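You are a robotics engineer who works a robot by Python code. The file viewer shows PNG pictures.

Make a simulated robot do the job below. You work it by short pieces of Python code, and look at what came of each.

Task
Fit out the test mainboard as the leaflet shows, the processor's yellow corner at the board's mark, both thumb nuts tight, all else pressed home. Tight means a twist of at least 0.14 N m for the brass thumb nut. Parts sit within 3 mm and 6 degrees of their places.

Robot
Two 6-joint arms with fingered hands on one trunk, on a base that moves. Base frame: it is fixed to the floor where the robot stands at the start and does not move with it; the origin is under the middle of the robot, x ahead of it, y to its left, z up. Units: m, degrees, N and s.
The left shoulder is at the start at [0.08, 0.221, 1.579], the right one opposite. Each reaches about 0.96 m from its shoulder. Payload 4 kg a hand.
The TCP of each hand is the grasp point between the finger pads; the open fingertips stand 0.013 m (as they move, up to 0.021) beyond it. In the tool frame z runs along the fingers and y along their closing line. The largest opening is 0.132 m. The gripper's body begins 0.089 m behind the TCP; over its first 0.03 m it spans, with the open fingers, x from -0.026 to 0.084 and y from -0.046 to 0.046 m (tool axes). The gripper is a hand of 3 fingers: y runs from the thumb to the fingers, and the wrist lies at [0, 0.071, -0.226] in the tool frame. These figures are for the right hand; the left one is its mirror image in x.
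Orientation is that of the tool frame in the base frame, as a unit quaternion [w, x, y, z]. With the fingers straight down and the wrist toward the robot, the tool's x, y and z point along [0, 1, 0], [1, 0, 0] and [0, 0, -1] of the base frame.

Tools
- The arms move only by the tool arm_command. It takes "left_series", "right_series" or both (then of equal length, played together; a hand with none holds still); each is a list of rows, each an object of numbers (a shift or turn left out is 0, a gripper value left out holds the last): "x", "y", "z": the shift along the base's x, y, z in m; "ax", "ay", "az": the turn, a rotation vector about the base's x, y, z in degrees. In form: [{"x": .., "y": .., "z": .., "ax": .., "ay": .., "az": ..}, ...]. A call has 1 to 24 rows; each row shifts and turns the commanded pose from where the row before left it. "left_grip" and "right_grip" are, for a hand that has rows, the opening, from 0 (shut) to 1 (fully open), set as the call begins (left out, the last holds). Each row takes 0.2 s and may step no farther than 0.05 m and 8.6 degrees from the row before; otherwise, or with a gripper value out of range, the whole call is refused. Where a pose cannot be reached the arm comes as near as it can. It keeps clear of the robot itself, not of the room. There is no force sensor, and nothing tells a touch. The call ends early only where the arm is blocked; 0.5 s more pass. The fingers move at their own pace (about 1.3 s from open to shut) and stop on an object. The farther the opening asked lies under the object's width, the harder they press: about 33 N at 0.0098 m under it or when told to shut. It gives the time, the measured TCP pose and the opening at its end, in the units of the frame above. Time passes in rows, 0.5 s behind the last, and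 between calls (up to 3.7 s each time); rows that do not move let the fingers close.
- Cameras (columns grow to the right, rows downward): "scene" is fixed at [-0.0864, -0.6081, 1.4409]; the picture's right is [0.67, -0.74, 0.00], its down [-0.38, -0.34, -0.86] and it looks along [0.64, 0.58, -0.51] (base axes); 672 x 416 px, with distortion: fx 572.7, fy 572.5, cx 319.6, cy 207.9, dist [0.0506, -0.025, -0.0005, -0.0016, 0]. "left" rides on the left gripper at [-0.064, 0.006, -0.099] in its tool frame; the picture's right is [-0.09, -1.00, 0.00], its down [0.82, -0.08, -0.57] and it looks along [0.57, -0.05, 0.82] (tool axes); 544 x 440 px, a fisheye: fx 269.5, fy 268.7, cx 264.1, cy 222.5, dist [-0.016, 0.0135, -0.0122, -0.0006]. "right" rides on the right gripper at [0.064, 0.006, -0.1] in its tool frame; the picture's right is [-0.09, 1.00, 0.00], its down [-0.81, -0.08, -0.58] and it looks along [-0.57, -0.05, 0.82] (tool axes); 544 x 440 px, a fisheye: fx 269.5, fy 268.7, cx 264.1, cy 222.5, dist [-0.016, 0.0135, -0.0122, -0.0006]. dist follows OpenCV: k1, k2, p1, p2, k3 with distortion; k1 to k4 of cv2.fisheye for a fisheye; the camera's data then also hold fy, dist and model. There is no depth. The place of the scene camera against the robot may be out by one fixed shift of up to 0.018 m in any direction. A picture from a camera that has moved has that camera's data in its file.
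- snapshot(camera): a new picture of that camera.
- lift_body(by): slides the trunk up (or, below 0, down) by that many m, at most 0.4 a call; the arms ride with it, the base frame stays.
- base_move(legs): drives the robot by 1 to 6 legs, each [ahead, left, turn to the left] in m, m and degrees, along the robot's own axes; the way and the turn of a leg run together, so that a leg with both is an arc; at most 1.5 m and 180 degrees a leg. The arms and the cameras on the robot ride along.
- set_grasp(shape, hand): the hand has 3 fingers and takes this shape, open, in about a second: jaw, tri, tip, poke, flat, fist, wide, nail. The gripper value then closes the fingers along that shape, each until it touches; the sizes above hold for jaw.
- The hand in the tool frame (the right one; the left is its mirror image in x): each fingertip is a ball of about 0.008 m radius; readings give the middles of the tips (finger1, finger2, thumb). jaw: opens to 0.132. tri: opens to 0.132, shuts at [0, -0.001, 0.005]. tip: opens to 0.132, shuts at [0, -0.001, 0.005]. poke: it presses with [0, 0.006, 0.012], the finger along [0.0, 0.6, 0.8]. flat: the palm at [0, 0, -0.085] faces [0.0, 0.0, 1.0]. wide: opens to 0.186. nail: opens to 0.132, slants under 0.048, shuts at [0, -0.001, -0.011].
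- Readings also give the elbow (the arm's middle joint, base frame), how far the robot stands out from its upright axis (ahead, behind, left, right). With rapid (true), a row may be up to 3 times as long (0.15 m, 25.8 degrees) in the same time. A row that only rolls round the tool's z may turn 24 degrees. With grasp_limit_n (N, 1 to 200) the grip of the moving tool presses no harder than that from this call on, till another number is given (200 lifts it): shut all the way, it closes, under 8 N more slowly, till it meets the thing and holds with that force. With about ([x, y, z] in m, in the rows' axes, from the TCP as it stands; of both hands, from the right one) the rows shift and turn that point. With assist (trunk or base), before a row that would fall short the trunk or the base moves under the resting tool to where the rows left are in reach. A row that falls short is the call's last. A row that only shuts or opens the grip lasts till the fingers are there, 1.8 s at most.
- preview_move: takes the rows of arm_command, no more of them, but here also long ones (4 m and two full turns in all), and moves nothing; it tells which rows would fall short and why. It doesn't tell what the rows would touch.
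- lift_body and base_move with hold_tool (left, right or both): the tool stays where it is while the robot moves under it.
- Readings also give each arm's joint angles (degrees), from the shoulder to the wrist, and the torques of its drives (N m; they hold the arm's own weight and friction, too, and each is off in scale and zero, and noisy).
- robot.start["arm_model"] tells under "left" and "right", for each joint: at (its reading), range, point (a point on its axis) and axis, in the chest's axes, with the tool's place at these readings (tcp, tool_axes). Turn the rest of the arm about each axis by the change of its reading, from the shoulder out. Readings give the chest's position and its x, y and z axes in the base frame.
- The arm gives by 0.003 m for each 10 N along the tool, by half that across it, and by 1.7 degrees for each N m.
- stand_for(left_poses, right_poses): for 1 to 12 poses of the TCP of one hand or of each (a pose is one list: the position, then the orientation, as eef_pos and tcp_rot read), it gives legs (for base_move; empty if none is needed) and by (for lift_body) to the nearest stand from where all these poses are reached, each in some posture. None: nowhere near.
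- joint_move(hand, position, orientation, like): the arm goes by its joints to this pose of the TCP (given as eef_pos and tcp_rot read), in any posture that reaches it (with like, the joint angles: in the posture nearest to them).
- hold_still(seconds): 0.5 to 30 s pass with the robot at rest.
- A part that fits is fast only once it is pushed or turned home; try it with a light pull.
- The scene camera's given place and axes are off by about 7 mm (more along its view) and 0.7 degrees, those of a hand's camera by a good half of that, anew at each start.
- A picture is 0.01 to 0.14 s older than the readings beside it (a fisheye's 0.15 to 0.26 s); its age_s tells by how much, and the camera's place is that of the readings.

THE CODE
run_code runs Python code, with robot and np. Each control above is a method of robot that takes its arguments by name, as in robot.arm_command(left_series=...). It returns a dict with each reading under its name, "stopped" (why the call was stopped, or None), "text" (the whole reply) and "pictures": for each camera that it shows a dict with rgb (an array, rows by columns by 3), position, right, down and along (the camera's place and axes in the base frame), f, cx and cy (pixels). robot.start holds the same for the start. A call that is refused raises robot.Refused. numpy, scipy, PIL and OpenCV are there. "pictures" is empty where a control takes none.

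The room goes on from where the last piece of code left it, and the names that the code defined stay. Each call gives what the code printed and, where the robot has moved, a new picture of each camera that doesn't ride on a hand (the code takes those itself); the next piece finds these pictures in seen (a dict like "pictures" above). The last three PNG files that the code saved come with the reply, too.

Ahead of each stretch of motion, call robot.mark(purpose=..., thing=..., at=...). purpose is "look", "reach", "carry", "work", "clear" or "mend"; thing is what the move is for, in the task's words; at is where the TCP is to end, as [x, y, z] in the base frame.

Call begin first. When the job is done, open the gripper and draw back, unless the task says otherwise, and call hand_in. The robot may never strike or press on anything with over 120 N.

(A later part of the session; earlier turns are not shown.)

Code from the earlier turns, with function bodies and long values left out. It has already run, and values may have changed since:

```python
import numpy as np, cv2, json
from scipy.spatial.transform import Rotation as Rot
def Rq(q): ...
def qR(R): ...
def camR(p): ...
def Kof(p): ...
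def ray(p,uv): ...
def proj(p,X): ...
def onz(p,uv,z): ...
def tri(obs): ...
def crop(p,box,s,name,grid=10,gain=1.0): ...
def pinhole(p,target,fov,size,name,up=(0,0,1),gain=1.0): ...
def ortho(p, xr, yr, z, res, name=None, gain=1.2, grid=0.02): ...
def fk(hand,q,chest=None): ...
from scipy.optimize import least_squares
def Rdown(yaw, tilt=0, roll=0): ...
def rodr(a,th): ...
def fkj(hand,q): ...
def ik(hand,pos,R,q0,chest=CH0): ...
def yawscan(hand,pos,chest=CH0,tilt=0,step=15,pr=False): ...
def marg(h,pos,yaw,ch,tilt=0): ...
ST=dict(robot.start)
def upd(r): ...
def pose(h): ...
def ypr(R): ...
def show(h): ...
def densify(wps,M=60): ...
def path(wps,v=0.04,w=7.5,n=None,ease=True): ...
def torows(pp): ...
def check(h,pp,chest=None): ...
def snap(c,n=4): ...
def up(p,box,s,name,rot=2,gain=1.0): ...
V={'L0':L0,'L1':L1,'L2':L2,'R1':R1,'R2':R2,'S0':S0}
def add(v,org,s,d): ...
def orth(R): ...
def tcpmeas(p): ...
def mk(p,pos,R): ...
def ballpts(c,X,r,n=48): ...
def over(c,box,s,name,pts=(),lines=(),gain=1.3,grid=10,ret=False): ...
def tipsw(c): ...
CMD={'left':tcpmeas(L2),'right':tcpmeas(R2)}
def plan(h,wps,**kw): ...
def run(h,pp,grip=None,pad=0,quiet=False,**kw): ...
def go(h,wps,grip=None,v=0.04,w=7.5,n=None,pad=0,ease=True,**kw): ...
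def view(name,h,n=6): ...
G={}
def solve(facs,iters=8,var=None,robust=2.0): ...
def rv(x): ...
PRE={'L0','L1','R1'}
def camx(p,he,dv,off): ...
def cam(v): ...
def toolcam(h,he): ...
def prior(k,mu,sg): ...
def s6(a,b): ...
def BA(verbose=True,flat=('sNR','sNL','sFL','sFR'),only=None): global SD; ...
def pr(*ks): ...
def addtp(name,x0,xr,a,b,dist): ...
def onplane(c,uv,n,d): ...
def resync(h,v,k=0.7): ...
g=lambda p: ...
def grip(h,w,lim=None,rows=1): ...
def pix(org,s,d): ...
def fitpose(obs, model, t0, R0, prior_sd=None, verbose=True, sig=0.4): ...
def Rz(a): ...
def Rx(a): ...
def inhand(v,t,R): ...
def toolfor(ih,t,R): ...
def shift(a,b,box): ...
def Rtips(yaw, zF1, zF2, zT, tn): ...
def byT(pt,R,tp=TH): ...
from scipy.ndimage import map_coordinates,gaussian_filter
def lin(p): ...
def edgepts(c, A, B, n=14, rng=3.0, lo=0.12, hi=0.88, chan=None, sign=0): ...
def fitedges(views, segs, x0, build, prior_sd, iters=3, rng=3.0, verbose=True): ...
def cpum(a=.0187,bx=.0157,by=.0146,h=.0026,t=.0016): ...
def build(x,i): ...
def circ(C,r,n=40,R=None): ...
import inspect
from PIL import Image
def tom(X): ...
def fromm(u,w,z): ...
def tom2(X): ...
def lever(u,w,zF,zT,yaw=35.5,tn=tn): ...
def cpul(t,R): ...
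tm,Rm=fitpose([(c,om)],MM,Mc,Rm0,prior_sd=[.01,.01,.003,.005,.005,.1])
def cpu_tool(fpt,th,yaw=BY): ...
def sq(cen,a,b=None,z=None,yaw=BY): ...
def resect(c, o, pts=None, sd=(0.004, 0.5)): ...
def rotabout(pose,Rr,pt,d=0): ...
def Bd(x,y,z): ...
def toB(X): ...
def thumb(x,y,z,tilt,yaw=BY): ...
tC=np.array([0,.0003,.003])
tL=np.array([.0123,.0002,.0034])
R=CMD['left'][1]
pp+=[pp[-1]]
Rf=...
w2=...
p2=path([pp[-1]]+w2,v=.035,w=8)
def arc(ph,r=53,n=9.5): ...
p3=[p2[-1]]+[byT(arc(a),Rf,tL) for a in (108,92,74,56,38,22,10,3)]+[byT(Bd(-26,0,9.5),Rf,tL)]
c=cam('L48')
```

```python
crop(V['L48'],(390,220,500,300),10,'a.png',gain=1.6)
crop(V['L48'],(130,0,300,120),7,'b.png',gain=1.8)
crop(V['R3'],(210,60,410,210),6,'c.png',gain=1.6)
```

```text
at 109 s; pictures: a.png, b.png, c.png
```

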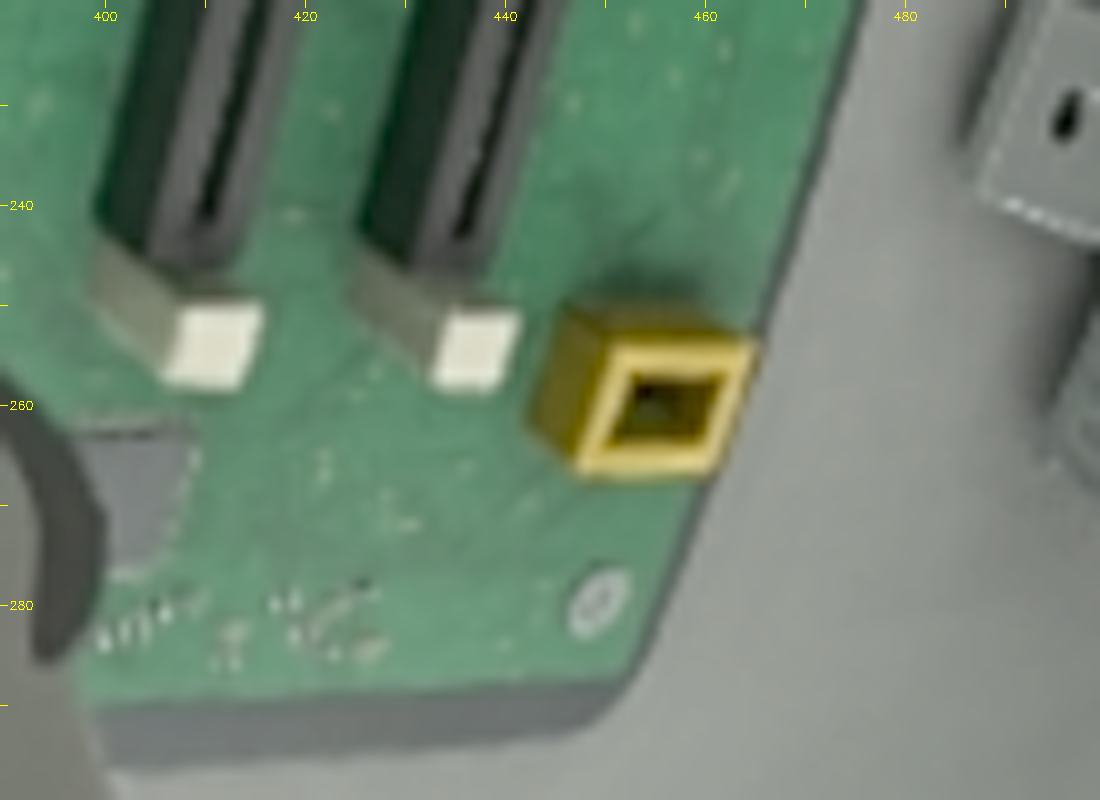

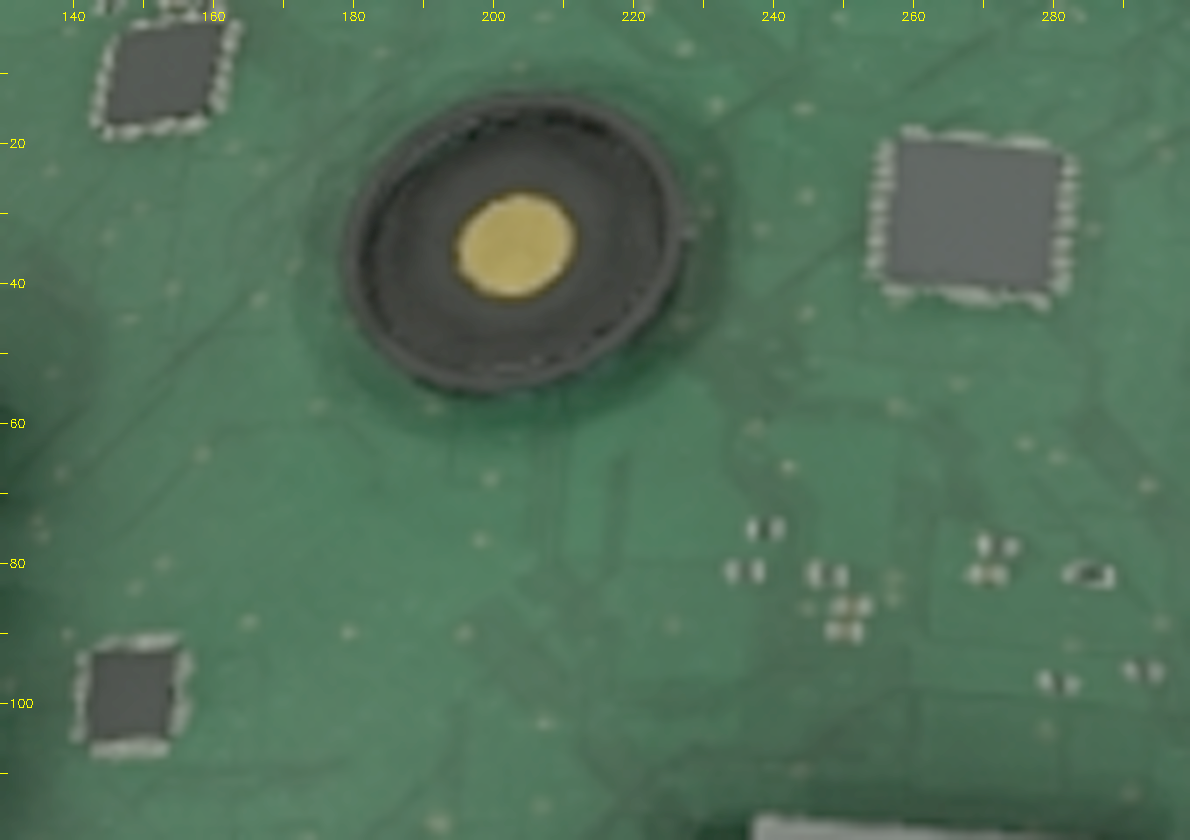

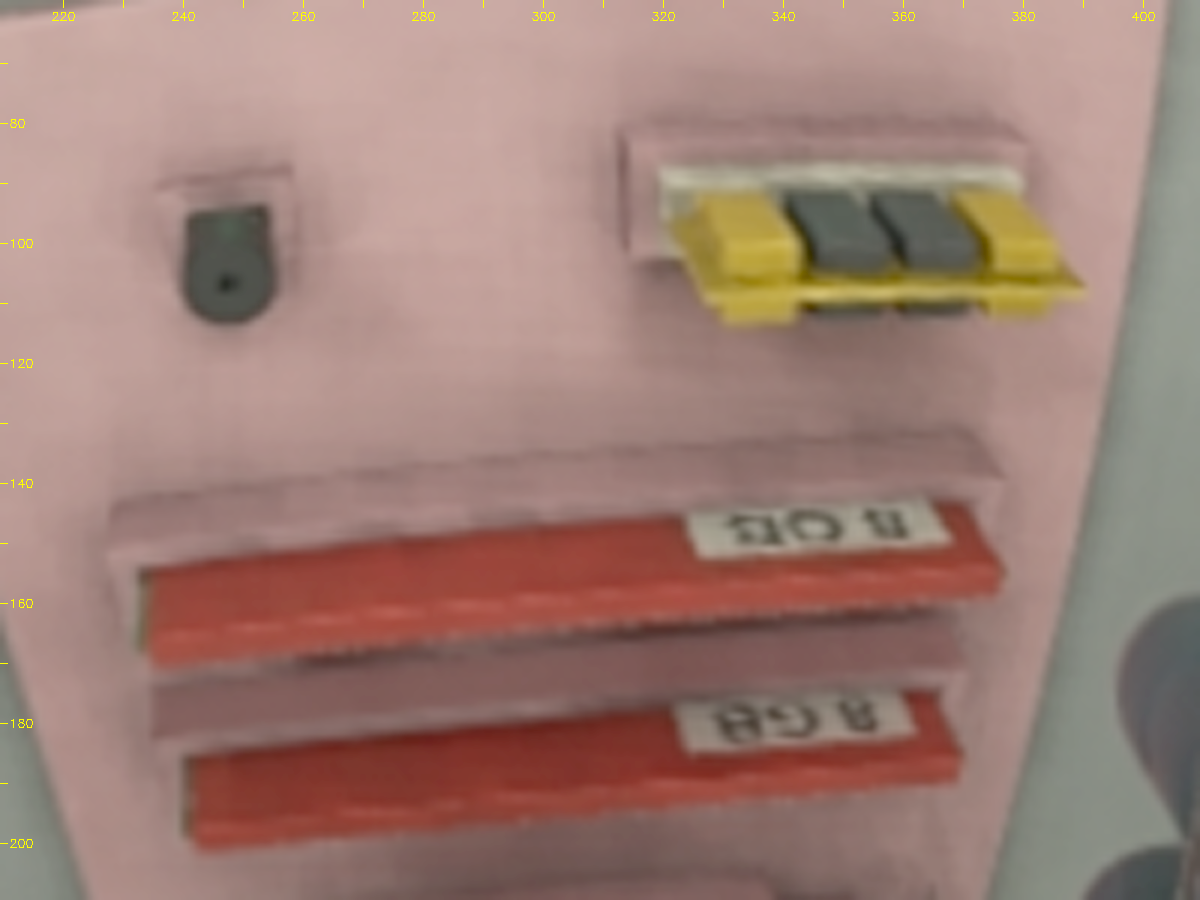

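```python
def sheet(X,views,r=16,s=8,name='a.png',gain=1.7,cols=4,mark=True):
    ims=[];org={}
    for v in views:
        c=cam(v);uv=proj(c,X)[0];x0,y0=int(round(uv[0]))-r,int(round(uv[1]))-r
        H,W=c['rgb'].shape[:2]
        if (np.array(X)-c['position'])@c['along']<0 or not(0<=uv[0]<W and 0<=uv[1]<H): continue
        im=cv2.copyMakeBorder(c['rgb'],r+1,r+1,r+1,r+1,cv2.BORDER_CONSTANT)[y0+r+1:y0+3*r+1,x0+r+1:x0+3*r+1]
        im=cv2.resize(im,None,fx=s,fy=s,interpolation=cv2.INTER_CUBIC);im=np.ascontiguousarray((255*(im/255.)**(1/gain)).clip(0,255).astype(np.uint8))
        if mark: cv2.circle(im,tuple(int(a) for a in ((uv-[x0,y0]+.5)*s-.5).round()),1,(255,0,0),-1)
        cv2.putText(im,v,(3,14),0,.5,(255,255,0),1);i=len(ims);ims.append(im);org[v]=(x0-2*r*(i%cols),y0-2*r*(i//cols))
    while len(ims)%cols: ims.append(np.zeros_like(ims[0]))
    Image.fromarray(np.vstack([np.hstack(ims[i:i+cols]) for i in range(0,len(ims),cols)])).save(name)
    return org,s
def addsheet(sh,k,d):
    for v,XY in d.items(): add(v,sh[0][v],sh[1],{k:XY})
bz=onz(cam('R3'),pix((210,60),6,dict(a=(228,283)))['a'],0.830)[0];print(bz)
shb=sheet(bz,['R1','R2','R3','S0','S1','L47','L0','L1','L2'],r=18,s=8)
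shy=sheet(G['yel'],['R1','R2','R3','S0','S1','L47','L48','L0','L1','L2','L41','L43'],r=16,s=8,name='b.png')
print(shb,shy,PRE)
```

```text
[ 0.57319152 -0.27446568  0.83      ]
({'R1': (289, 185), 'R2': (194, 78), 'R3': (158, 89), 'S0': (317, 287), 'S1': (422, 256), 'L1': (-34, 134)}, 8) ({'R1': (449, 47), 'S0': (249, 269), 'S1': (213, 273), 'L47': (280, 316), 'L48': (439, 214), 'L1': (33, 57)}, 8) {'L1', 'R1', 'L0'}
at 109 s; pictures: a.png, b.png
```

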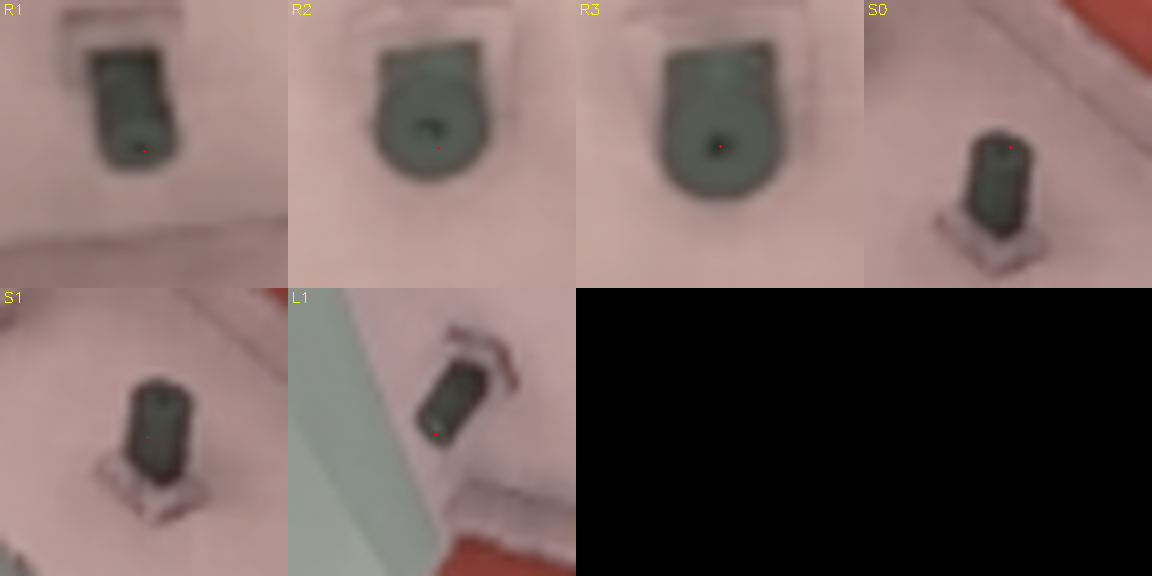

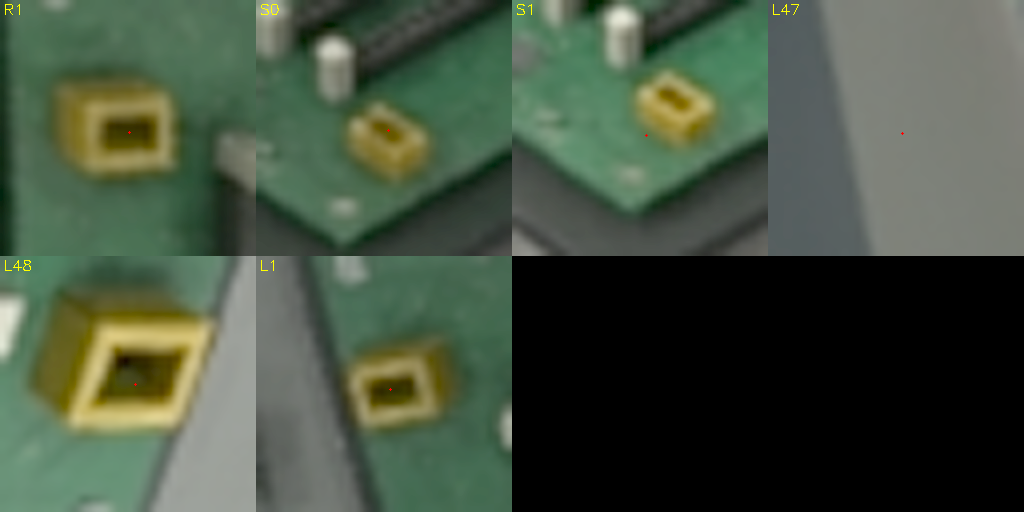

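```python
addsheet(shb,'buz',dict(R1=(139,148),R2=(430,129),R3=(720,146),S0=(1001,148),L1=(437,426)))
G['dv_S1']=G['dv_S0']
def sheetv(v,keys,r=14,s=7,name='a.png',gain=1.7,cols=6):
    ims=[];org={};c=cam(v)
    for k in keys:
        X=G[k];uv=proj(c,X)[0];x0,y0=int(round(uv[0]))-r,int(round(uv[1]))-r
        H,W=c['rgb'].shape[:2]
        if (np.array(X)-c['position'])@c['along']<0 or not(0<=uv[0]<W and 0<=uv[1]<H): continue
        im=cv2.copyMakeBorder(c['rgb'],r+1,r+1,r+1,r+1,cv2.BORDER_CONSTANT)[y0+r+1:y0+3*r+1,x0+r+1:x0+3*r+1]
        im=cv2.resize(im,None,fx=s,fy=s,interpolation=cv2.INTER_CUBIC);im=np.ascontiguousarray((255*(im/255.)**(1/gain)).clip(0,255).astype(np.uint8))
        cv2.circle(im,tuple(int(a) for a in ((uv-[x0,y0]+.5)*s-.5).round()),1,(255,0,0),-1)
        cv2.putText(im,k,(3,14),0,.5,(255,255,0),1);i=len(ims);ims.append(im);org[k]=(x0-2*r*(i%cols),y0-2*r*(i//cols))
    while len(ims)%cols: ims.append(np.zeros_like(ims[0]))
    Image.fromarray(np.vstack([np.hstack(ims[i:i+cols]) for i in range(0,len(ims),cols)])).save(name)
    return v,org,s
def addv(sh,d):
    for k,XY in d.items(): add(sh[0],sh[1][k],sh[2],{k:XY})
BK=['sFL','sFR','sNL','sNR','coin','cA','cB','cC','cD','cE','cF','r1n','r2n','r1f','r2f','studR','studL','yel','hsL','hsR','fan','nutA','nutB','pp','keyP','bNL','bNR','bFR']
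s48=sheetv('L48',BK,name='a.png');s3=sheetv('R3',BK,name='b.png');s47=sheetv('L47',BK,name='c.png')
```

```text
at 109 s; pictures: a.png, b.png, c.png
```

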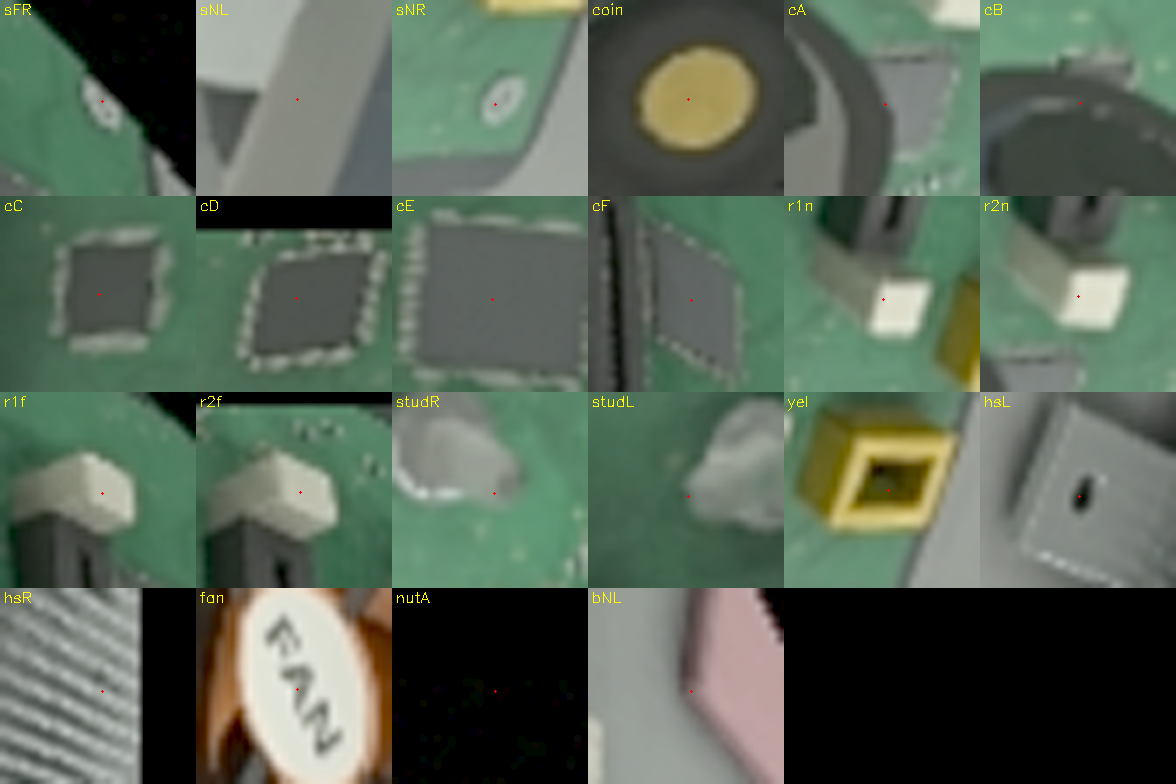

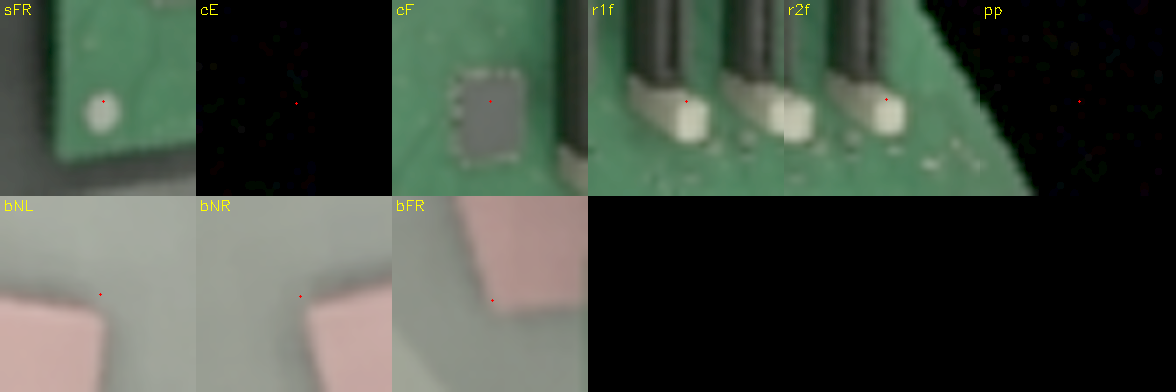

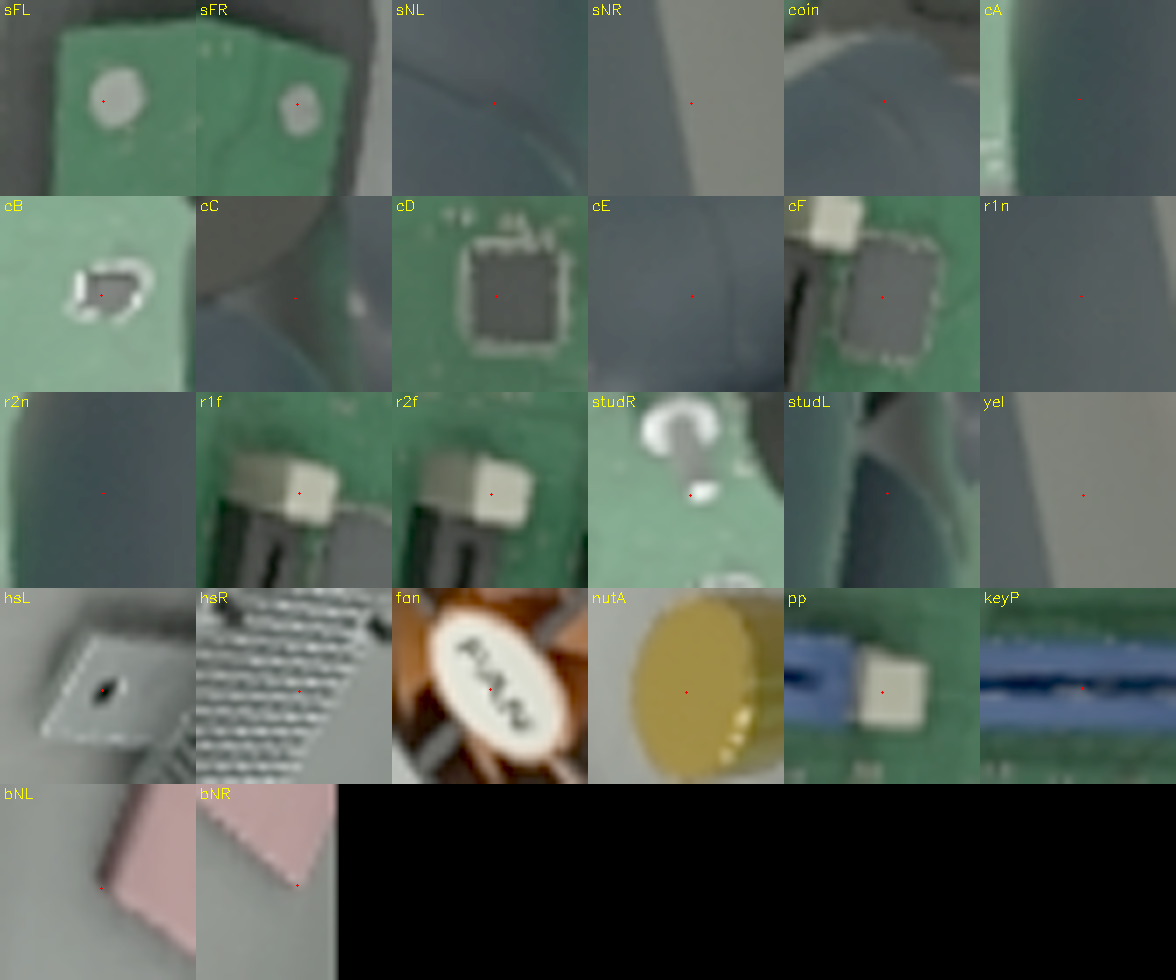

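```python
addv(s48,dict(sNR=(502,99),coin=(697,99),cC=(109,289),cD=(314,305),cF=(694,297),r1n=(898,307),r2n=(1095,297),r1f=(109,495),r2f=(308,495),studR=(508,484),studL=(702,484),yel=(892,480),hsL=(1083,495),fan=(306,687),bNL=(698,688)))
addv(s3,dict(sFR=(102,113),cF=(491,118),r1f=(691,121),r2f=(890,117),bNL=(105,319),bNR=(306,314),bFR=(496,313)))
addv(s47,dict(sFL=(117,97),sFR=(299,109),cD=(515,296),cF=(890,298),r1f=(311,493),r2f=(503,493),studR=(704,492),hsL=(106,692),fan=(498,686),nutA=(692,690),pp=(895,691),bNL=(114,888),bNR=(300,888)))
add('L43',(130,0),4,dict(studR=(587,391),r2n=(1002,107),r2f=(155,123),cA=(1213,137),cB=(1052,333)))
add('L43',(210,230),6,dict(studL=(279,314),fan=(447,797),nutB=(338,1060),sNL=(759,706)))
src=inspect.getsource(BA).replace("else s6(.0005,.08)))","else (s6(.002,.3) if v in LAGGED else s6(.0007,.12))))")
LAGGED={'L47','R2'}
exec(src)
import time;t0=time.time();BA();print(time.time()-t0)
G['dv_S1']=G['dv_S0']
for k in BK+['sock','buz']: print(k,G[k].round(4),toB(G[k])[0],(SD[k]*1e3).round(2))
```

```text
he_left [-0.23 -0.95  1.12] [ 0.42 -0.11 -0.06] sd [0.33 0.31 0.61] [0.06 0.07 0.08]
he_right [-0.69  2.49  1.26] [-0.51 -0.02  0.19] sd [0.38 0.39 0.63] [0.11 0.15 0.1 ]
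off_right [ 0.45 -0.12 -0.89] [ 0.    0.04 -0.01] sd [0.69 0.77 0.66] [0.09 0.09 0.09]
odo [-0.46  0.67  0.02] [ 0.   -0.   -0.01] sd [0.58 0.57 0.1 ] [0.01 0.01 0.08]
L0 [ 0.3 -0.5  0.2] [-0.01 -0.02 -0.  ] rms 0.23 []
L1 [-0.8  0.5  0.9] [-0.02  0.01  0.03] rms 0.47 [('skFL', 1.1)]
L2 [ 1.2 -0.  -0.7] [-0.05 -0.07  0.07] rms 0.37 [('lidFR', 1.0)]
L3 [-0.4 -0.3  0.4] [ 0.02 -0.    0.01] rms 0.26 []
L4 [-0.9  0.3 -0.4] [-0.04  0.04 -0.06] rms 0.26 []
L43 [ 0.7 -0.1 -0.2] [ 0.03 -0.03 -0.07] rms 0.16 []
L47 [-0.   0.6  0.2] [0.02 0.   0.12] rms 0.28 []
L48 [-0.2  0.2  0.3] [0.02 0.01 0.01] rms 0.23 []
R1 [ 0.5  0.1 -0.1] [-0.04 -0.02 -0.06] rms 0.30 []
R2 [ 1.8 -0.5  0.5] [-0.04 -0.07 -0.06] rms 0.21 []
R3 [-0.5 -0.1 -0.4] [-0.01  0.07  0.03] rms 0.34 []
S0 [-19.4  -2.4  -7.4] [ 0.09 -0.51 -0.21] rms 0.46 [('cpuFR', 1.2), ('tabL', 1.2)]
1.4456233978271484
sFL [0.642  0.1496 0.8187] [127.9  88.9  -1.8] [0.45 0.39 0.72]
sFR [ 0.6235 -0.0795  0.8187] [ 127.7 -141.    -1.8] [0.59 0.54 0.73]
sNL [0.4571 0.1655 0.8186] [-57.7  90.   -1.9] [0.47 0.5  0.73]
sNR [ 0.4381 -0.064   0.8187] [ -58.4 -140.3   -1.8] [0.57 0.58 0.72]
coin [0.5829 0.1016 0.8195] [72.8 36.3 -1. ] [0.44 0.36 0.78]
cA [ 0.4509 -0.0159  0.8184] [-49.4 -91.3  -2.1] [0.52 0.48 0.82]
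cB [0.4647 0.0069 0.8187] [-37.4 -67.5  -1.8] [0.51 0.44 0.84]
cC [0.5512 0.1303 0.8189] [39.  62.3 -1.6] [0.42 0.37 0.81]
cD [0.6035 0.1297 0.8189] [91.1 66.  -1.6] [0.42 0.36 0.76]
cE [0.5843 0.0694 0.8185] [76.8  4.4 -2. ] [0.5  0.44 0.84]
cF [ 0.6018 -0.0625  0.8184] [ 104.7 -125.8   -2.1] [0.55 0.51 0.75]
r1n [ 0.4661 -0.034   0.8294] [ -32.8 -108.1    8.9] [0.53 0.54 0.75]
r2n [ 0.4677 -0.0132  0.8296] [-32.9 -87.2   9.1] [0.49 0.46 0.73]
r1f [ 0.6103 -0.0465  0.8288] [ 111.9 -109.1    8.3] [0.54 0.49 0.74]
r2f [ 0.6121 -0.0255  0.8291] [112.  -88.1   8.6] [0.52 0.45 0.73]
studR [0.503  0.0188 0.8407] [ -0.2 -52.6  20.2] [0.46 0.4  0.7 ]
studL [0.5122 0.1233 0.8398] [ 0.6 52.3 19.3] [0.42 0.39 0.72]
yel [ 0.4576 -0.0585  0.8248] [ -39.4 -133.2    4.3] [0.56 0.57 0.75]
hsL [ 0.4704 -0.1205  0.8076] [ -21.6 -194.   -12.9] [0.61 0.64 0.79]
hsR [ 0.4434 -0.2216  0.809 ] [ -40.5 -297.   -11.5] [0.99 0.82 1.48]
fan [0.4972 0.2417 0.815 ] [-23.7 169.2  -5.5] [0.43 0.44 0.75]
nutA [0.6399 0.2153 0.8304] [120.6 154.1   9.9] [0.46 0.46 0.85]
nutB [0.5008 0.3532 0.8301] [-29.  280.6   9.6] [0.5  0.6  0.79]
pp [0.617  0.0278 0.8289] [112.7 -34.5   8.4] [0.5  0.44 0.82]
keyP [0.6235 0.1076 0.825 ] [112.8  45.5   4.5] [0.52 0.46 1.17]
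bNL [ 0.585  -0.1316  0.8046] [  93.5 -196.   -15.9] [0.61 0.6  0.78]
bNR [ 0.5231 -0.3104  0.8045] [  45.9 -379.1  -16. ] [0.81 0.9  0.95]
bFR [ 0.7395 -0.3856  0.8041] [ 267.7 -436.9  -16.4] [1.53 1.16 1.34]
sock [0.5078 0.0708 0.8205] [ 0.4 -0.4 -0. ] [0.69 0.53 1.03]
buz [ 0.5711 -0.2748  0.8307] [  91.  -339.8   10.2] [0.82 0.82 0.99]
at 109 s; pictures: none, as the robot has not moved
```

```python
c0=tm+Rm@np.array([.016,-.040,.005])
shc=sheet(c0,['L36','L38','L39','L40','L45','L47','L43','L33'],r=32,s=5,name='a.png',gain=1.6)
print(shc);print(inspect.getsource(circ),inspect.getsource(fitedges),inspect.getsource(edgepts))
```

```text
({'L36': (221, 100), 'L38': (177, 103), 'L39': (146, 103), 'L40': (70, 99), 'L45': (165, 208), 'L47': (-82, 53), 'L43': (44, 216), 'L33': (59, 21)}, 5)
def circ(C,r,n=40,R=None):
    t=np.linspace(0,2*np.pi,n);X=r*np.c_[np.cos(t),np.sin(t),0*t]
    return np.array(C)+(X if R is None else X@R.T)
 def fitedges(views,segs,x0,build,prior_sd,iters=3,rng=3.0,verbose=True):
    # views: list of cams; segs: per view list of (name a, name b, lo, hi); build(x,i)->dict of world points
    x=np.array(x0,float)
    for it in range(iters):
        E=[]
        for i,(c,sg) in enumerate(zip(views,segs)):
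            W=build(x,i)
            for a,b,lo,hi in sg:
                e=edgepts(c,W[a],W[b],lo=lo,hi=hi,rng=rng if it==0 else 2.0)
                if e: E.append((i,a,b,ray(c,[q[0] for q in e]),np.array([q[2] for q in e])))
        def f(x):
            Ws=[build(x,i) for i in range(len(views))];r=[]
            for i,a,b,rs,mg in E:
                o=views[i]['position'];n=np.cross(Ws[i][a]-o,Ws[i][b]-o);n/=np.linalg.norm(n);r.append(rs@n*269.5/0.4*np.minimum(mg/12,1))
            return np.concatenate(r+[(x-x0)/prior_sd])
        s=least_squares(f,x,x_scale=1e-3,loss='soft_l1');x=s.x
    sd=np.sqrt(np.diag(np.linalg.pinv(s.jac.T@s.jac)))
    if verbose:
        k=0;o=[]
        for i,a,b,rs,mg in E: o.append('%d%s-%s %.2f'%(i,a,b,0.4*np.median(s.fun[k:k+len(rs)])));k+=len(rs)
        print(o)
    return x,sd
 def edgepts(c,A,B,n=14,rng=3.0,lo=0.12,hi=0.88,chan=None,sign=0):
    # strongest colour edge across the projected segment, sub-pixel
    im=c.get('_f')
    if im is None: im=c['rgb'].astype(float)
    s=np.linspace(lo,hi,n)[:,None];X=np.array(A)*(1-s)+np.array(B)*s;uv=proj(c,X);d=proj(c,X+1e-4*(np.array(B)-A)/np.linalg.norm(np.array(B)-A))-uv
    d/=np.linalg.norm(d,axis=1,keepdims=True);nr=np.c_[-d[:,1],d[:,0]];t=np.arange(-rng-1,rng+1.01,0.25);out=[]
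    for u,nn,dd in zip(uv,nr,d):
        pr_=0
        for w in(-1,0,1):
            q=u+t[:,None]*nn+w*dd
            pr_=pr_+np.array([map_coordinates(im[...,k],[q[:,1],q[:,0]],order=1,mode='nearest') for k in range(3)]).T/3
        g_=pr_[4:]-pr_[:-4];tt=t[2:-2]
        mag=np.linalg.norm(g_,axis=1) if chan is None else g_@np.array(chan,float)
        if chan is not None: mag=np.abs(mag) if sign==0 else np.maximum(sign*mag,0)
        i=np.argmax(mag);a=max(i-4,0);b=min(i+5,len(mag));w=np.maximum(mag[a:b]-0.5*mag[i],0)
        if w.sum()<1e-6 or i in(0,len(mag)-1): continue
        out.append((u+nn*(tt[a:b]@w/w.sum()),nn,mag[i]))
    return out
at 109 s; pictures: a.png
```

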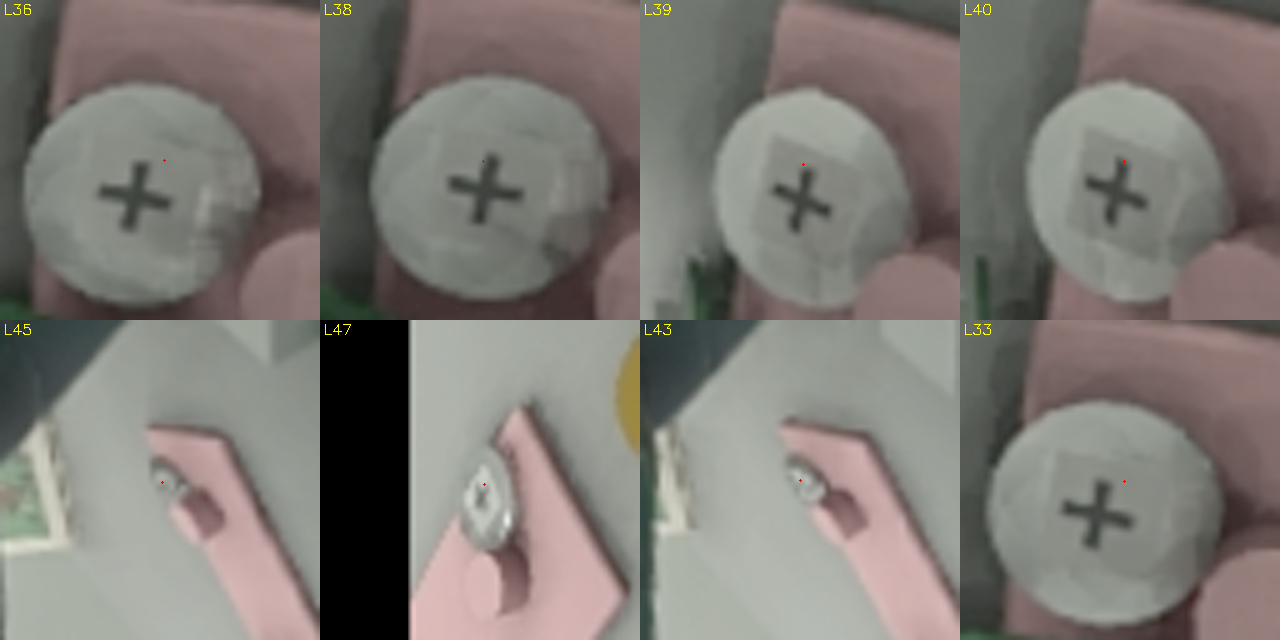

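```python
ob=[(cam(v),pix(shc[0][v],5,dict(a=XY))['a']) for v,XY in dict(L38=(486,190),L39=(803,201),L40=(1117,192),L47=(482,497)).items()]
X=tri(ob);print(X,tom2(X[0]))
from scipy.spatial import ConvexHull
def outline(c,uv0,r0,r1,n=48,chan=(-1,1,0),angs=None):
    im=c['rgb'].astype(float);out=[]
    for a in (np.linspace(0,360,n,endpoint=False) if angs is None else angs):
        d=np.array([np.cos(np.radians(a)),np.sin(np.radians(a))]);t=np.arange(r0,r1,.25);q=uv0+t[:,None]*d
        pr=np.array([map_coordinates(im[...,k],[q[:,1],q[:,0]],order=1,mode='nearest') for k in range(3)]).T
        g=np.linalg.norm(pr[4:]-pr[:-4],axis=1);i=np.argmax(g);out.append(uv0+t[2:-2][i]*d)
    return np.array(out)
def hulld(P,Q):
    e=ConvexHull(P).equations;return (Q@e[:,:2].T+e[:,2]).max(1)
OL=[(cam(v),outline(cam(v),o,*rr)) for (v,rr),(c_,o) in zip([('L38',(19,28)),('L39',(15,26)),('L40',(15,26))],ob)]
def coinpts(x):
    R=rv([x[3],x[4],0]);return np.r_[circ(x[:3],x[5],48,R),circ(x[:3]-R[:,2]*x[6],x[5],48,R)]
def f(x):
    r=[hulld(proj(c,coinpts(x)),Q)/.4 for c,Q in OL]+[(proj(c,x[:3])[0]-o)/.4 for c,o in ob]
    return np.concatenate(r+[[(x[5]-.01)/.0003,(x[6]-.0032)/.0003]])
s=least_squares(f,np.r_[X[0],0,0,.01,.0032],x_scale=1e-3,loss='cauchy');x=s.x;cx_=x.copy()
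print(x,tom2(x[:3]),'normal in mat',(rv([x[3],x[4],0])[:,2]@Rm).round(3),'lowest',tom2(coinpts(x))[:,2].min())
ims=[]
for c,Q in OL:
    u=proj(c,x[:3])[0].round().astype(int);P=coinpts(x);ims.append(over(c,(u[0]-32,u[1]-32,u[0]+32,u[1]+32),6,'a.png',lines=[P[:48],P[48:]],gain=1.6))
Image.fromarray(np.hstack(ims)).save('a.png')
```

```text
(array([0.63224727, 0.29090541, 0.80921977]), [0.4, 0.5, 0.8, 0.6]) [[ 15.6 -37.    4.5]]
[ 6.32281412e-01  2.90277309e-01  8.10410947e-01  2.84517715e-02
  2.11519465e-02  9.71116709e-03 -8.95934407e-09] [[ 15.3 -37.5   5.7]] normal in mat [ 0.002 -0.036  0.999] lowest 5.4
at 109 s; pictures: a.png
```

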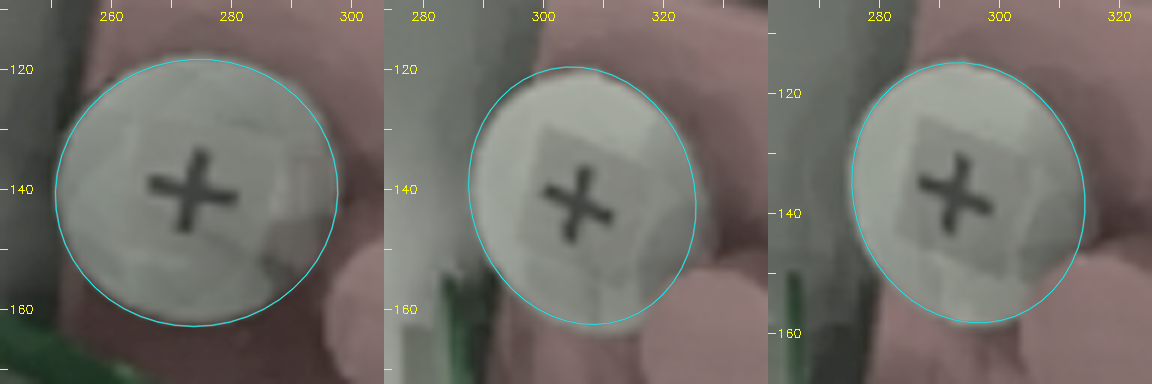

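```python
nv=[]
for k,p in V.items():
    if k[0]=='L' and 'st' in p:
        st=p['st'];print(k,st['time'],st['left_shape'],st['left_width'],np.array(st['left_fingertips']).round(4).tolist())
        if st['left_shape']=='nail': nv.append(k)
ims=[]
for k in nv[:8]:
    im=over(cam(k),(170,140,370,290),3,'a.png',gain=1.7,pts=[tipsw(cam(k))]);cv2.putText(im,k,(30,40),0,.7,(255,0,0),2);ims.append(im)
while len(ims)%2: ims.append(ims[0]*0)
Image.fromarray(np.vstack([np.hstack(ims[i:i+2]) for i in range(0,len(ims),2)])).save('a.png')
```

```text
L0 0.0 jaw 0.1321 [[-0.0123, 0.0747, 0.0051], [0.0118, 0.074, 0.005], [0.0002, -0.0756, 0.0043]]
L1 4.2 jaw 0.1321 [[-0.0123, 0.0747, 0.0051], [0.0118, 0.074, 0.005], [0.0002, -0.0756, 0.0043]]
L2 6.6 jaw 0.1321 [[-0.0123, 0.0747, 0.0051], [0.0118, 0.074, 0.005], [0.0002, -0.0756, 0.0043]]
L3 9.0 jaw 0.0705 [[-0.0115, 0.0427, 0.006], [0.0122, 0.043, 0.0063], [0.0008, -0.0433, 0.0035]]
L4 12.4 jaw 0.0557 [[-0.012, 0.0362, 0.0048], [0.0116, 0.0359, 0.0063], [0.0002, -0.0376, 0.0041]]
L5c 14.1 jaw 0.0557 [[-0.012, 0.0362, 0.0048], [0.0116, 0.0359, 0.0063], [0.0002, -0.0376, 0.0041]]
L6 15.9 jaw 0.0329 [[-0.0124, 0.0241, 0.0052], [0.0119, 0.0241, 0.0049], [-0.0003, -0.023, 0.0029]]
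L7 17.9 jaw 0.0099 [[-0.0115, 0.0152, 0.0054], [0.0119, 0.0057, 0.0046], [-0.0002, -0.0154, 0.0047]]
L8 19.2 jaw 0.0514 [[-0.012, 0.0338, 0.0051], [0.0125, 0.034, 0.0054], [-0.0004, -0.035, 0.0044]]
L9 21.8 jaw 0.0354 [[-0.0113, 0.0252, 0.0054], [0.0125, 0.0252, 0.0055], [0.0001, -0.0251, 0.0029]]
L10 24.2 jaw 0.015 [[-0.0122, 0.0124, 0.0037], [0.0115, 0.0122, 0.003], [0.0, -0.0137, 0.0029]]
L11 29.5 nail 0.0465 [[-0.0119, 0.0308, -0.0105], [0.0117, 0.032, -0.0106], [0.0003, -0.0324, -0.0124]]
L12 31.1 nail 0.0473 [[-0.0119, 0.0308, -0.0105], [0.0117, 0.032, -0.0106], [-0.0001, -0.0327, -0.0117]]
L13 32.8 nail 0.0316 [[-0.0117, 0.0218, -0.0103], [0.0122, 0.025, -0.0114], [0.0002, -0.023, -0.0124]]
L14 34.8 nail 0.0 [[-0.0115, 0.0055, -0.0098], [0.0118, 0.0063, -0.011], [-0.0005, -0.0066, -0.0119]]
L15 36.6 nail 0.0459 [[-0.0125, 0.0312, -0.0098], [0.0125, 0.0306, -0.0096], [0.0005, -0.0318, -0.0125]]
L16 38.3 nail 0.0458 [[-0.0125, 0.0312, -0.0098], [0.0125, 0.0306, -0.0096], [0.0005, -0.0318, -0.0125]]
L17 39.1 nail 0.0469 [[-0.0125, 0.0312, -0.0098], [0.0118, 0.0309, -0.0113], [0.0009, -0.0326, -0.0119]]
L18 40.3 nail 0.0474 [[-0.0125, 0.0312, -0.0098], [0.0119, 0.0326, -0.0111], [0.0009, -0.0326, -0.0119]]
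L19 41.2 nail 0.0475 [[-0.0125, 0.0312, -0.0098], [0.0119, 0.0326, -0.0111], [0.0009, -0.0326, -0.0119]]
L20 46.8 nail 0.0475 [[-0.0125, 0.0312, -0.0098], [0.0123, 0.0311, -0.0112], [0.0004, -0.0331, -0.0111]]
L21 48.4 nail 0.0471 [[-0.0125, 0.0312, -0.0098], [0.0123, 0.0311, -0.0112], [0.0002, -0.0329, -0.0122]]
L22 49.2 nail 0.0378 [[-0.0115, 0.0219, -0.011], [0.0116, 0.0223, -0.0109], [0.0002, -0.0329, -0.0122]]
L23 49.8 nail 0.0329 [[-0.0118, 0.0146, -0.0111], [0.0117, 0.0194, -0.0107], [0.0002, -0.0329, -0.0122]]
L24 50.3 nail 0.0295 [[-0.0121, 0.007, -0.0107], [0.0115, 0.0202, -0.0112], [0.0002, -0.0329, -0.0122]]
L25 53.5 nail 0.0469 [[-0.0129, 0.0316, -0.0109], [0.0121, 0.0307, -0.011], [0.0002, -0.0329, -0.0122]]
L26 55.8 nail 0.0478 [[-0.0129, 0.0316, -0.0109], [0.0121, 0.0307, -0.011], [0.0002, -0.0329, -0.0122]]
L27 64.6 jaw 0.0355 [[-0.0119, 0.0258, 0.0053], [0.0116, 0.0266, 0.0053], [0.0006, -0.0268, 0.0035]]
L28 66.9 jaw 0.0364 [[-0.0119, 0.0258, 0.0053], [0.0116, 0.0266, 0.0053], [-0.0003, -0.026, 0.0045]]
L29 68.5 jaw 0.0371 [[-0.0119, 0.0258, 0.0053], [0.0116, 0.0266, 0.0053], [0.0, -0.0277, 0.0047]]
L30 70.6 jaw 0.037 [[-0.0119, 0.0258, 0.0053], [0.0116, 0.0266, 0.0053], [0.0005, -0.0273, 0.0047]]
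L31 70.6 jaw 0.037 [[-0.0119, 0.0258, 0.0053], [0.0116, 0.0266, 0.0053], [0.0005, -0.0273, 0.0047]]
L32 72.0 jaw 0.0368 [[-0.0119, 0.0258, 0.0053], [0.0116, 0.0266, 0.0053], [0.0005, -0.0273, 0.0047]]
L33 73.5 jaw 0.037 [[-0.0119, 0.0258, 0.0053], [0.0116, 0.0266, 0.0053], [0.0005, -0.0273, 0.0047]]
L34 76.0 jaw 0.0371 [[-0.0119, 0.0258, 0.0053], [0.0116, 0.0266, 0.0053], [0.0005, -0.0273, 0.0047]]
L35 79.2 jaw 0.0375 [[-0.0119, 0.0258, 0.0053], [0.0116, 0.0266, 0.0053], [0.0005, -0.0273, 0.0047]]
L36 81.2 jaw 0.0373 [[-0.0119, 0.0258, 0.0053], [0.0123, 0.0273, 0.0055], [0.0005, -0.0273, 0.0047]]
L37 83.1 jaw 0.025 [[-0.0121, 0.0209, 0.0048], [0.0123, 0.0221, 0.0046], [-0.0002, -0.0167, 0.0031]]
L38 85.3 jaw 0.02 [[-0.0124, 0.0171, 0.0047], [0.012, 0.0179, 0.0043], [0.0009, -0.0189, 0.0046]]
L39 88.4 jaw 0.0201 [[-0.0124, 0.0171, 0.0047], [0.012, 0.0179, 0.0043], [0.0004, -0.0189, 0.0038]]
L40 91.2 jaw 0.0031 [[-0.012, 0.0091, 0.0045], [0.0121, 0.009, 0.0055], [-0.0003, -0.0082, 0.0026]]
L41 94.5 jaw 0.0026 [[-0.012, 0.0091, 0.0045], [0.0121, 0.009, 0.0055], [-0.0003, -0.0077, 0.004]]
L42 94.5 jaw 0.0026 [[-0.012, 0.0091, 0.0045], [0.0121, 0.009, 0.0055], [-0.0003, -0.0077, 0.004]]
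L43 95.7 jaw 0.0026 [[-0.012, 0.0091, 0.0045], [0.0116, 0.0084, 0.005], [-0.0003, -0.0077, 0.004]]
L44 97.2 jaw 0.0026 [[-0.012, 0.0091, 0.0045], [0.0121, 0.0096, 0.0049], [-0.0003, -0.0077, 0.004]]
L45 100.4 jaw 0.0147 [[-0.0116, 0.0153, 0.005], [0.0127, 0.015, 0.0058], [0.0, -0.0156, 0.0038]]
L46 102.5 jaw 0.0 [[-0.0117, 0.0005, 0.0027], [0.0123, 0.0002, 0.0034], [0.0, 0.0012, -0.0007]]
L47 106.8 jaw 0.0 [[-0.0117, 0.0005, 0.0027], [0.0123, 0.0002, 0.0034], [0.0, 0.0012, -0.0007]]
L48 109.1 jaw 0.0 [[-0.0117, 0.0005, 0.0027], [0.0123, -0.0001, 0.0023], [0.0, 0.0012, -0.0007]]
at 109 s; pictures: a.png
```

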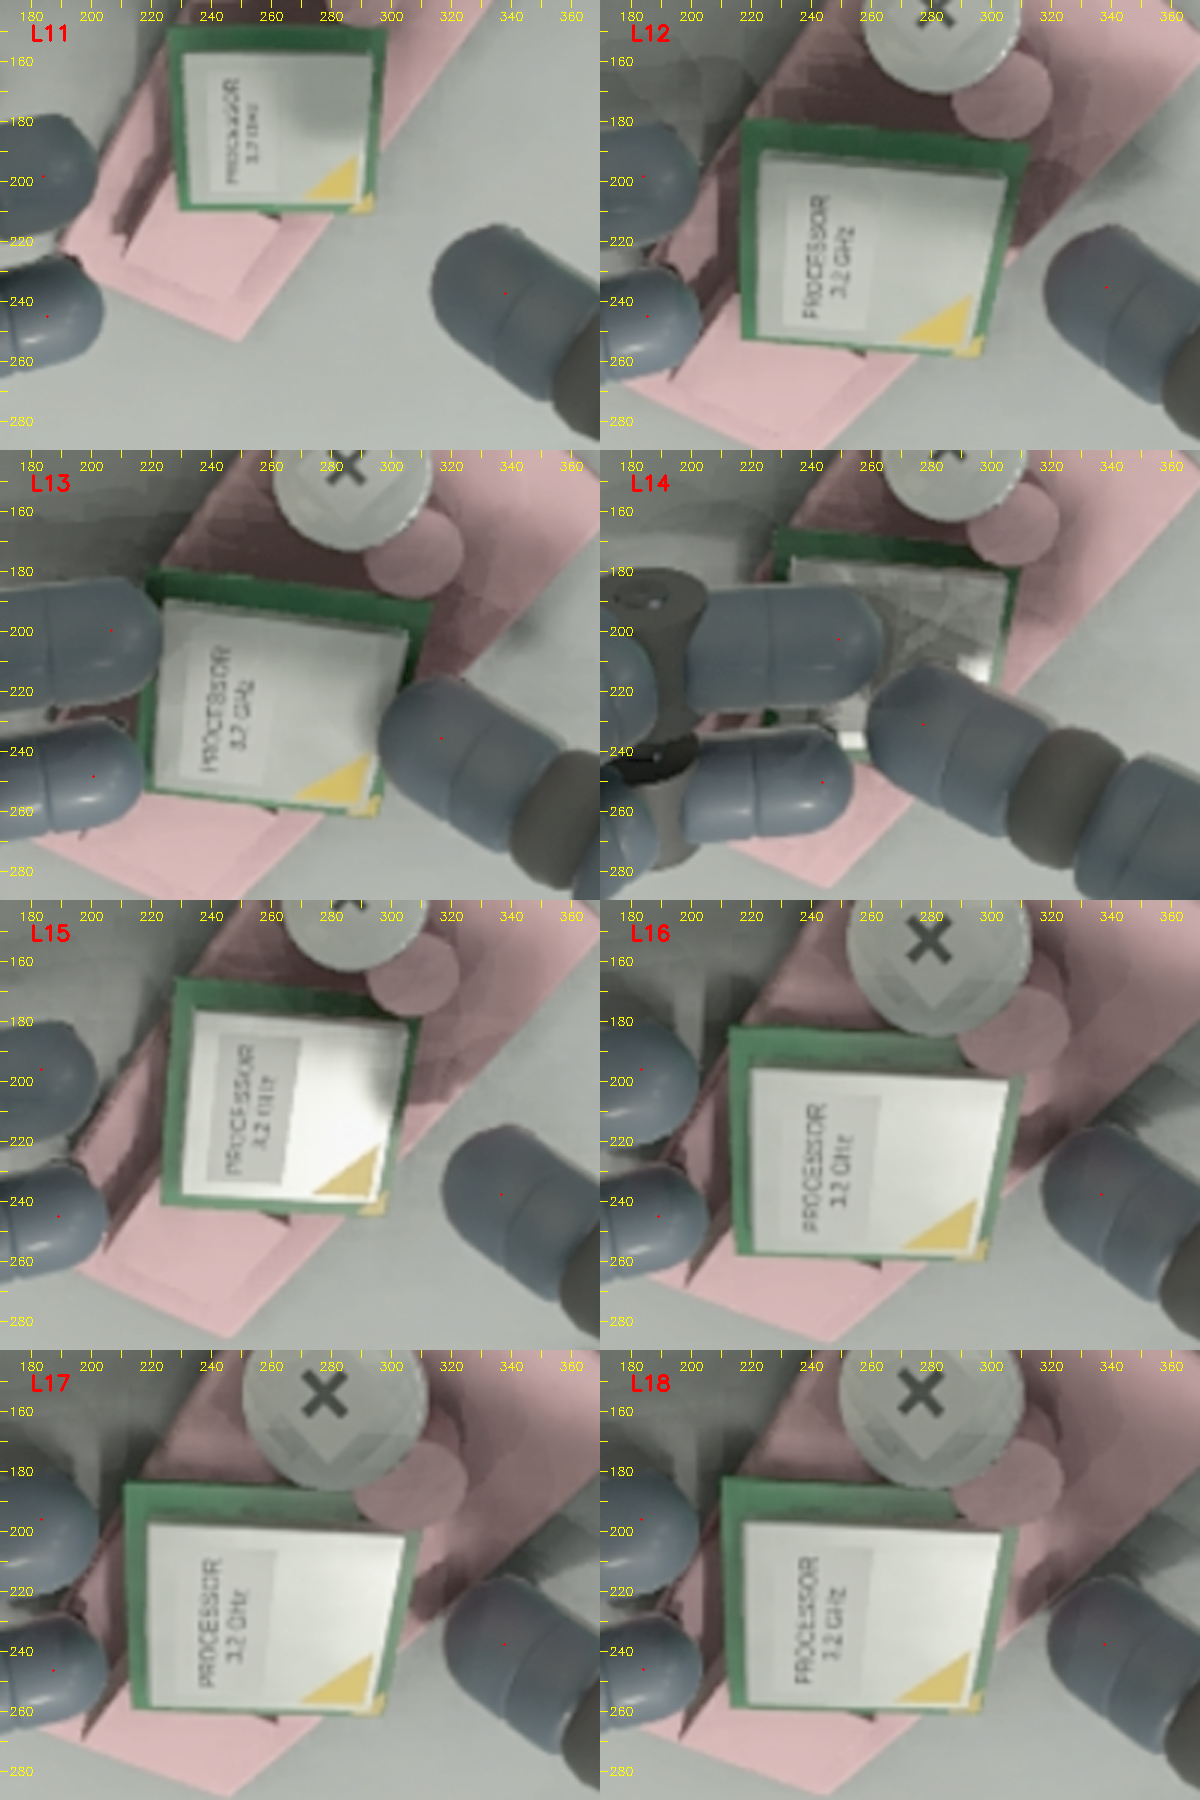

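```python
COIN=np.array([0.6322,0.2907,0.8080])
psi=-52
p,R=CMD['left']
mid=(np.array([0.535,0.135,0.895]),Rdown(50,8,-8))
hovc=(np.r_[COIN[:2]-Rdown(psi)[:2,1]*.003,0.8026+.022],Rdown(psi))
pp=plan('left',[(p+[0,0,.025],R),mid]);print(len(pp),check('left',pp))
p2=path([mid,(np.array([0.595,0.25,0.885]),Rdown(-15,12,0)),(hovc[0]+[0,0,.02],Rdown(psi+6,2,0)),hovc],w=8.2);print(len(p2),check('left',p2))
print(robot.preview_move(left_series=torows(pp)+torows(p2))['text'])
```

```text
8 ([45, 44, 46, 38, 31, 24, 17, 15], array([  -7.,  -11.,    0.,   98.,   31., -100.,   56.]))
15 ([15, 12, 7, 4, 1, 0, 0, 0, 0, 2, 4, 7, 11, 16, 19], array([  2.,  15.,   0.,  55., -31., -96., -50.]))
every row is in reach
left fingertips at the last pose, as now bent (base frame): [[0.622, 0.285, 0.822], [0.64, 0.301, 0.823], [0.632, 0.292, 0.825]]
at 109 s; pictures: scene
```

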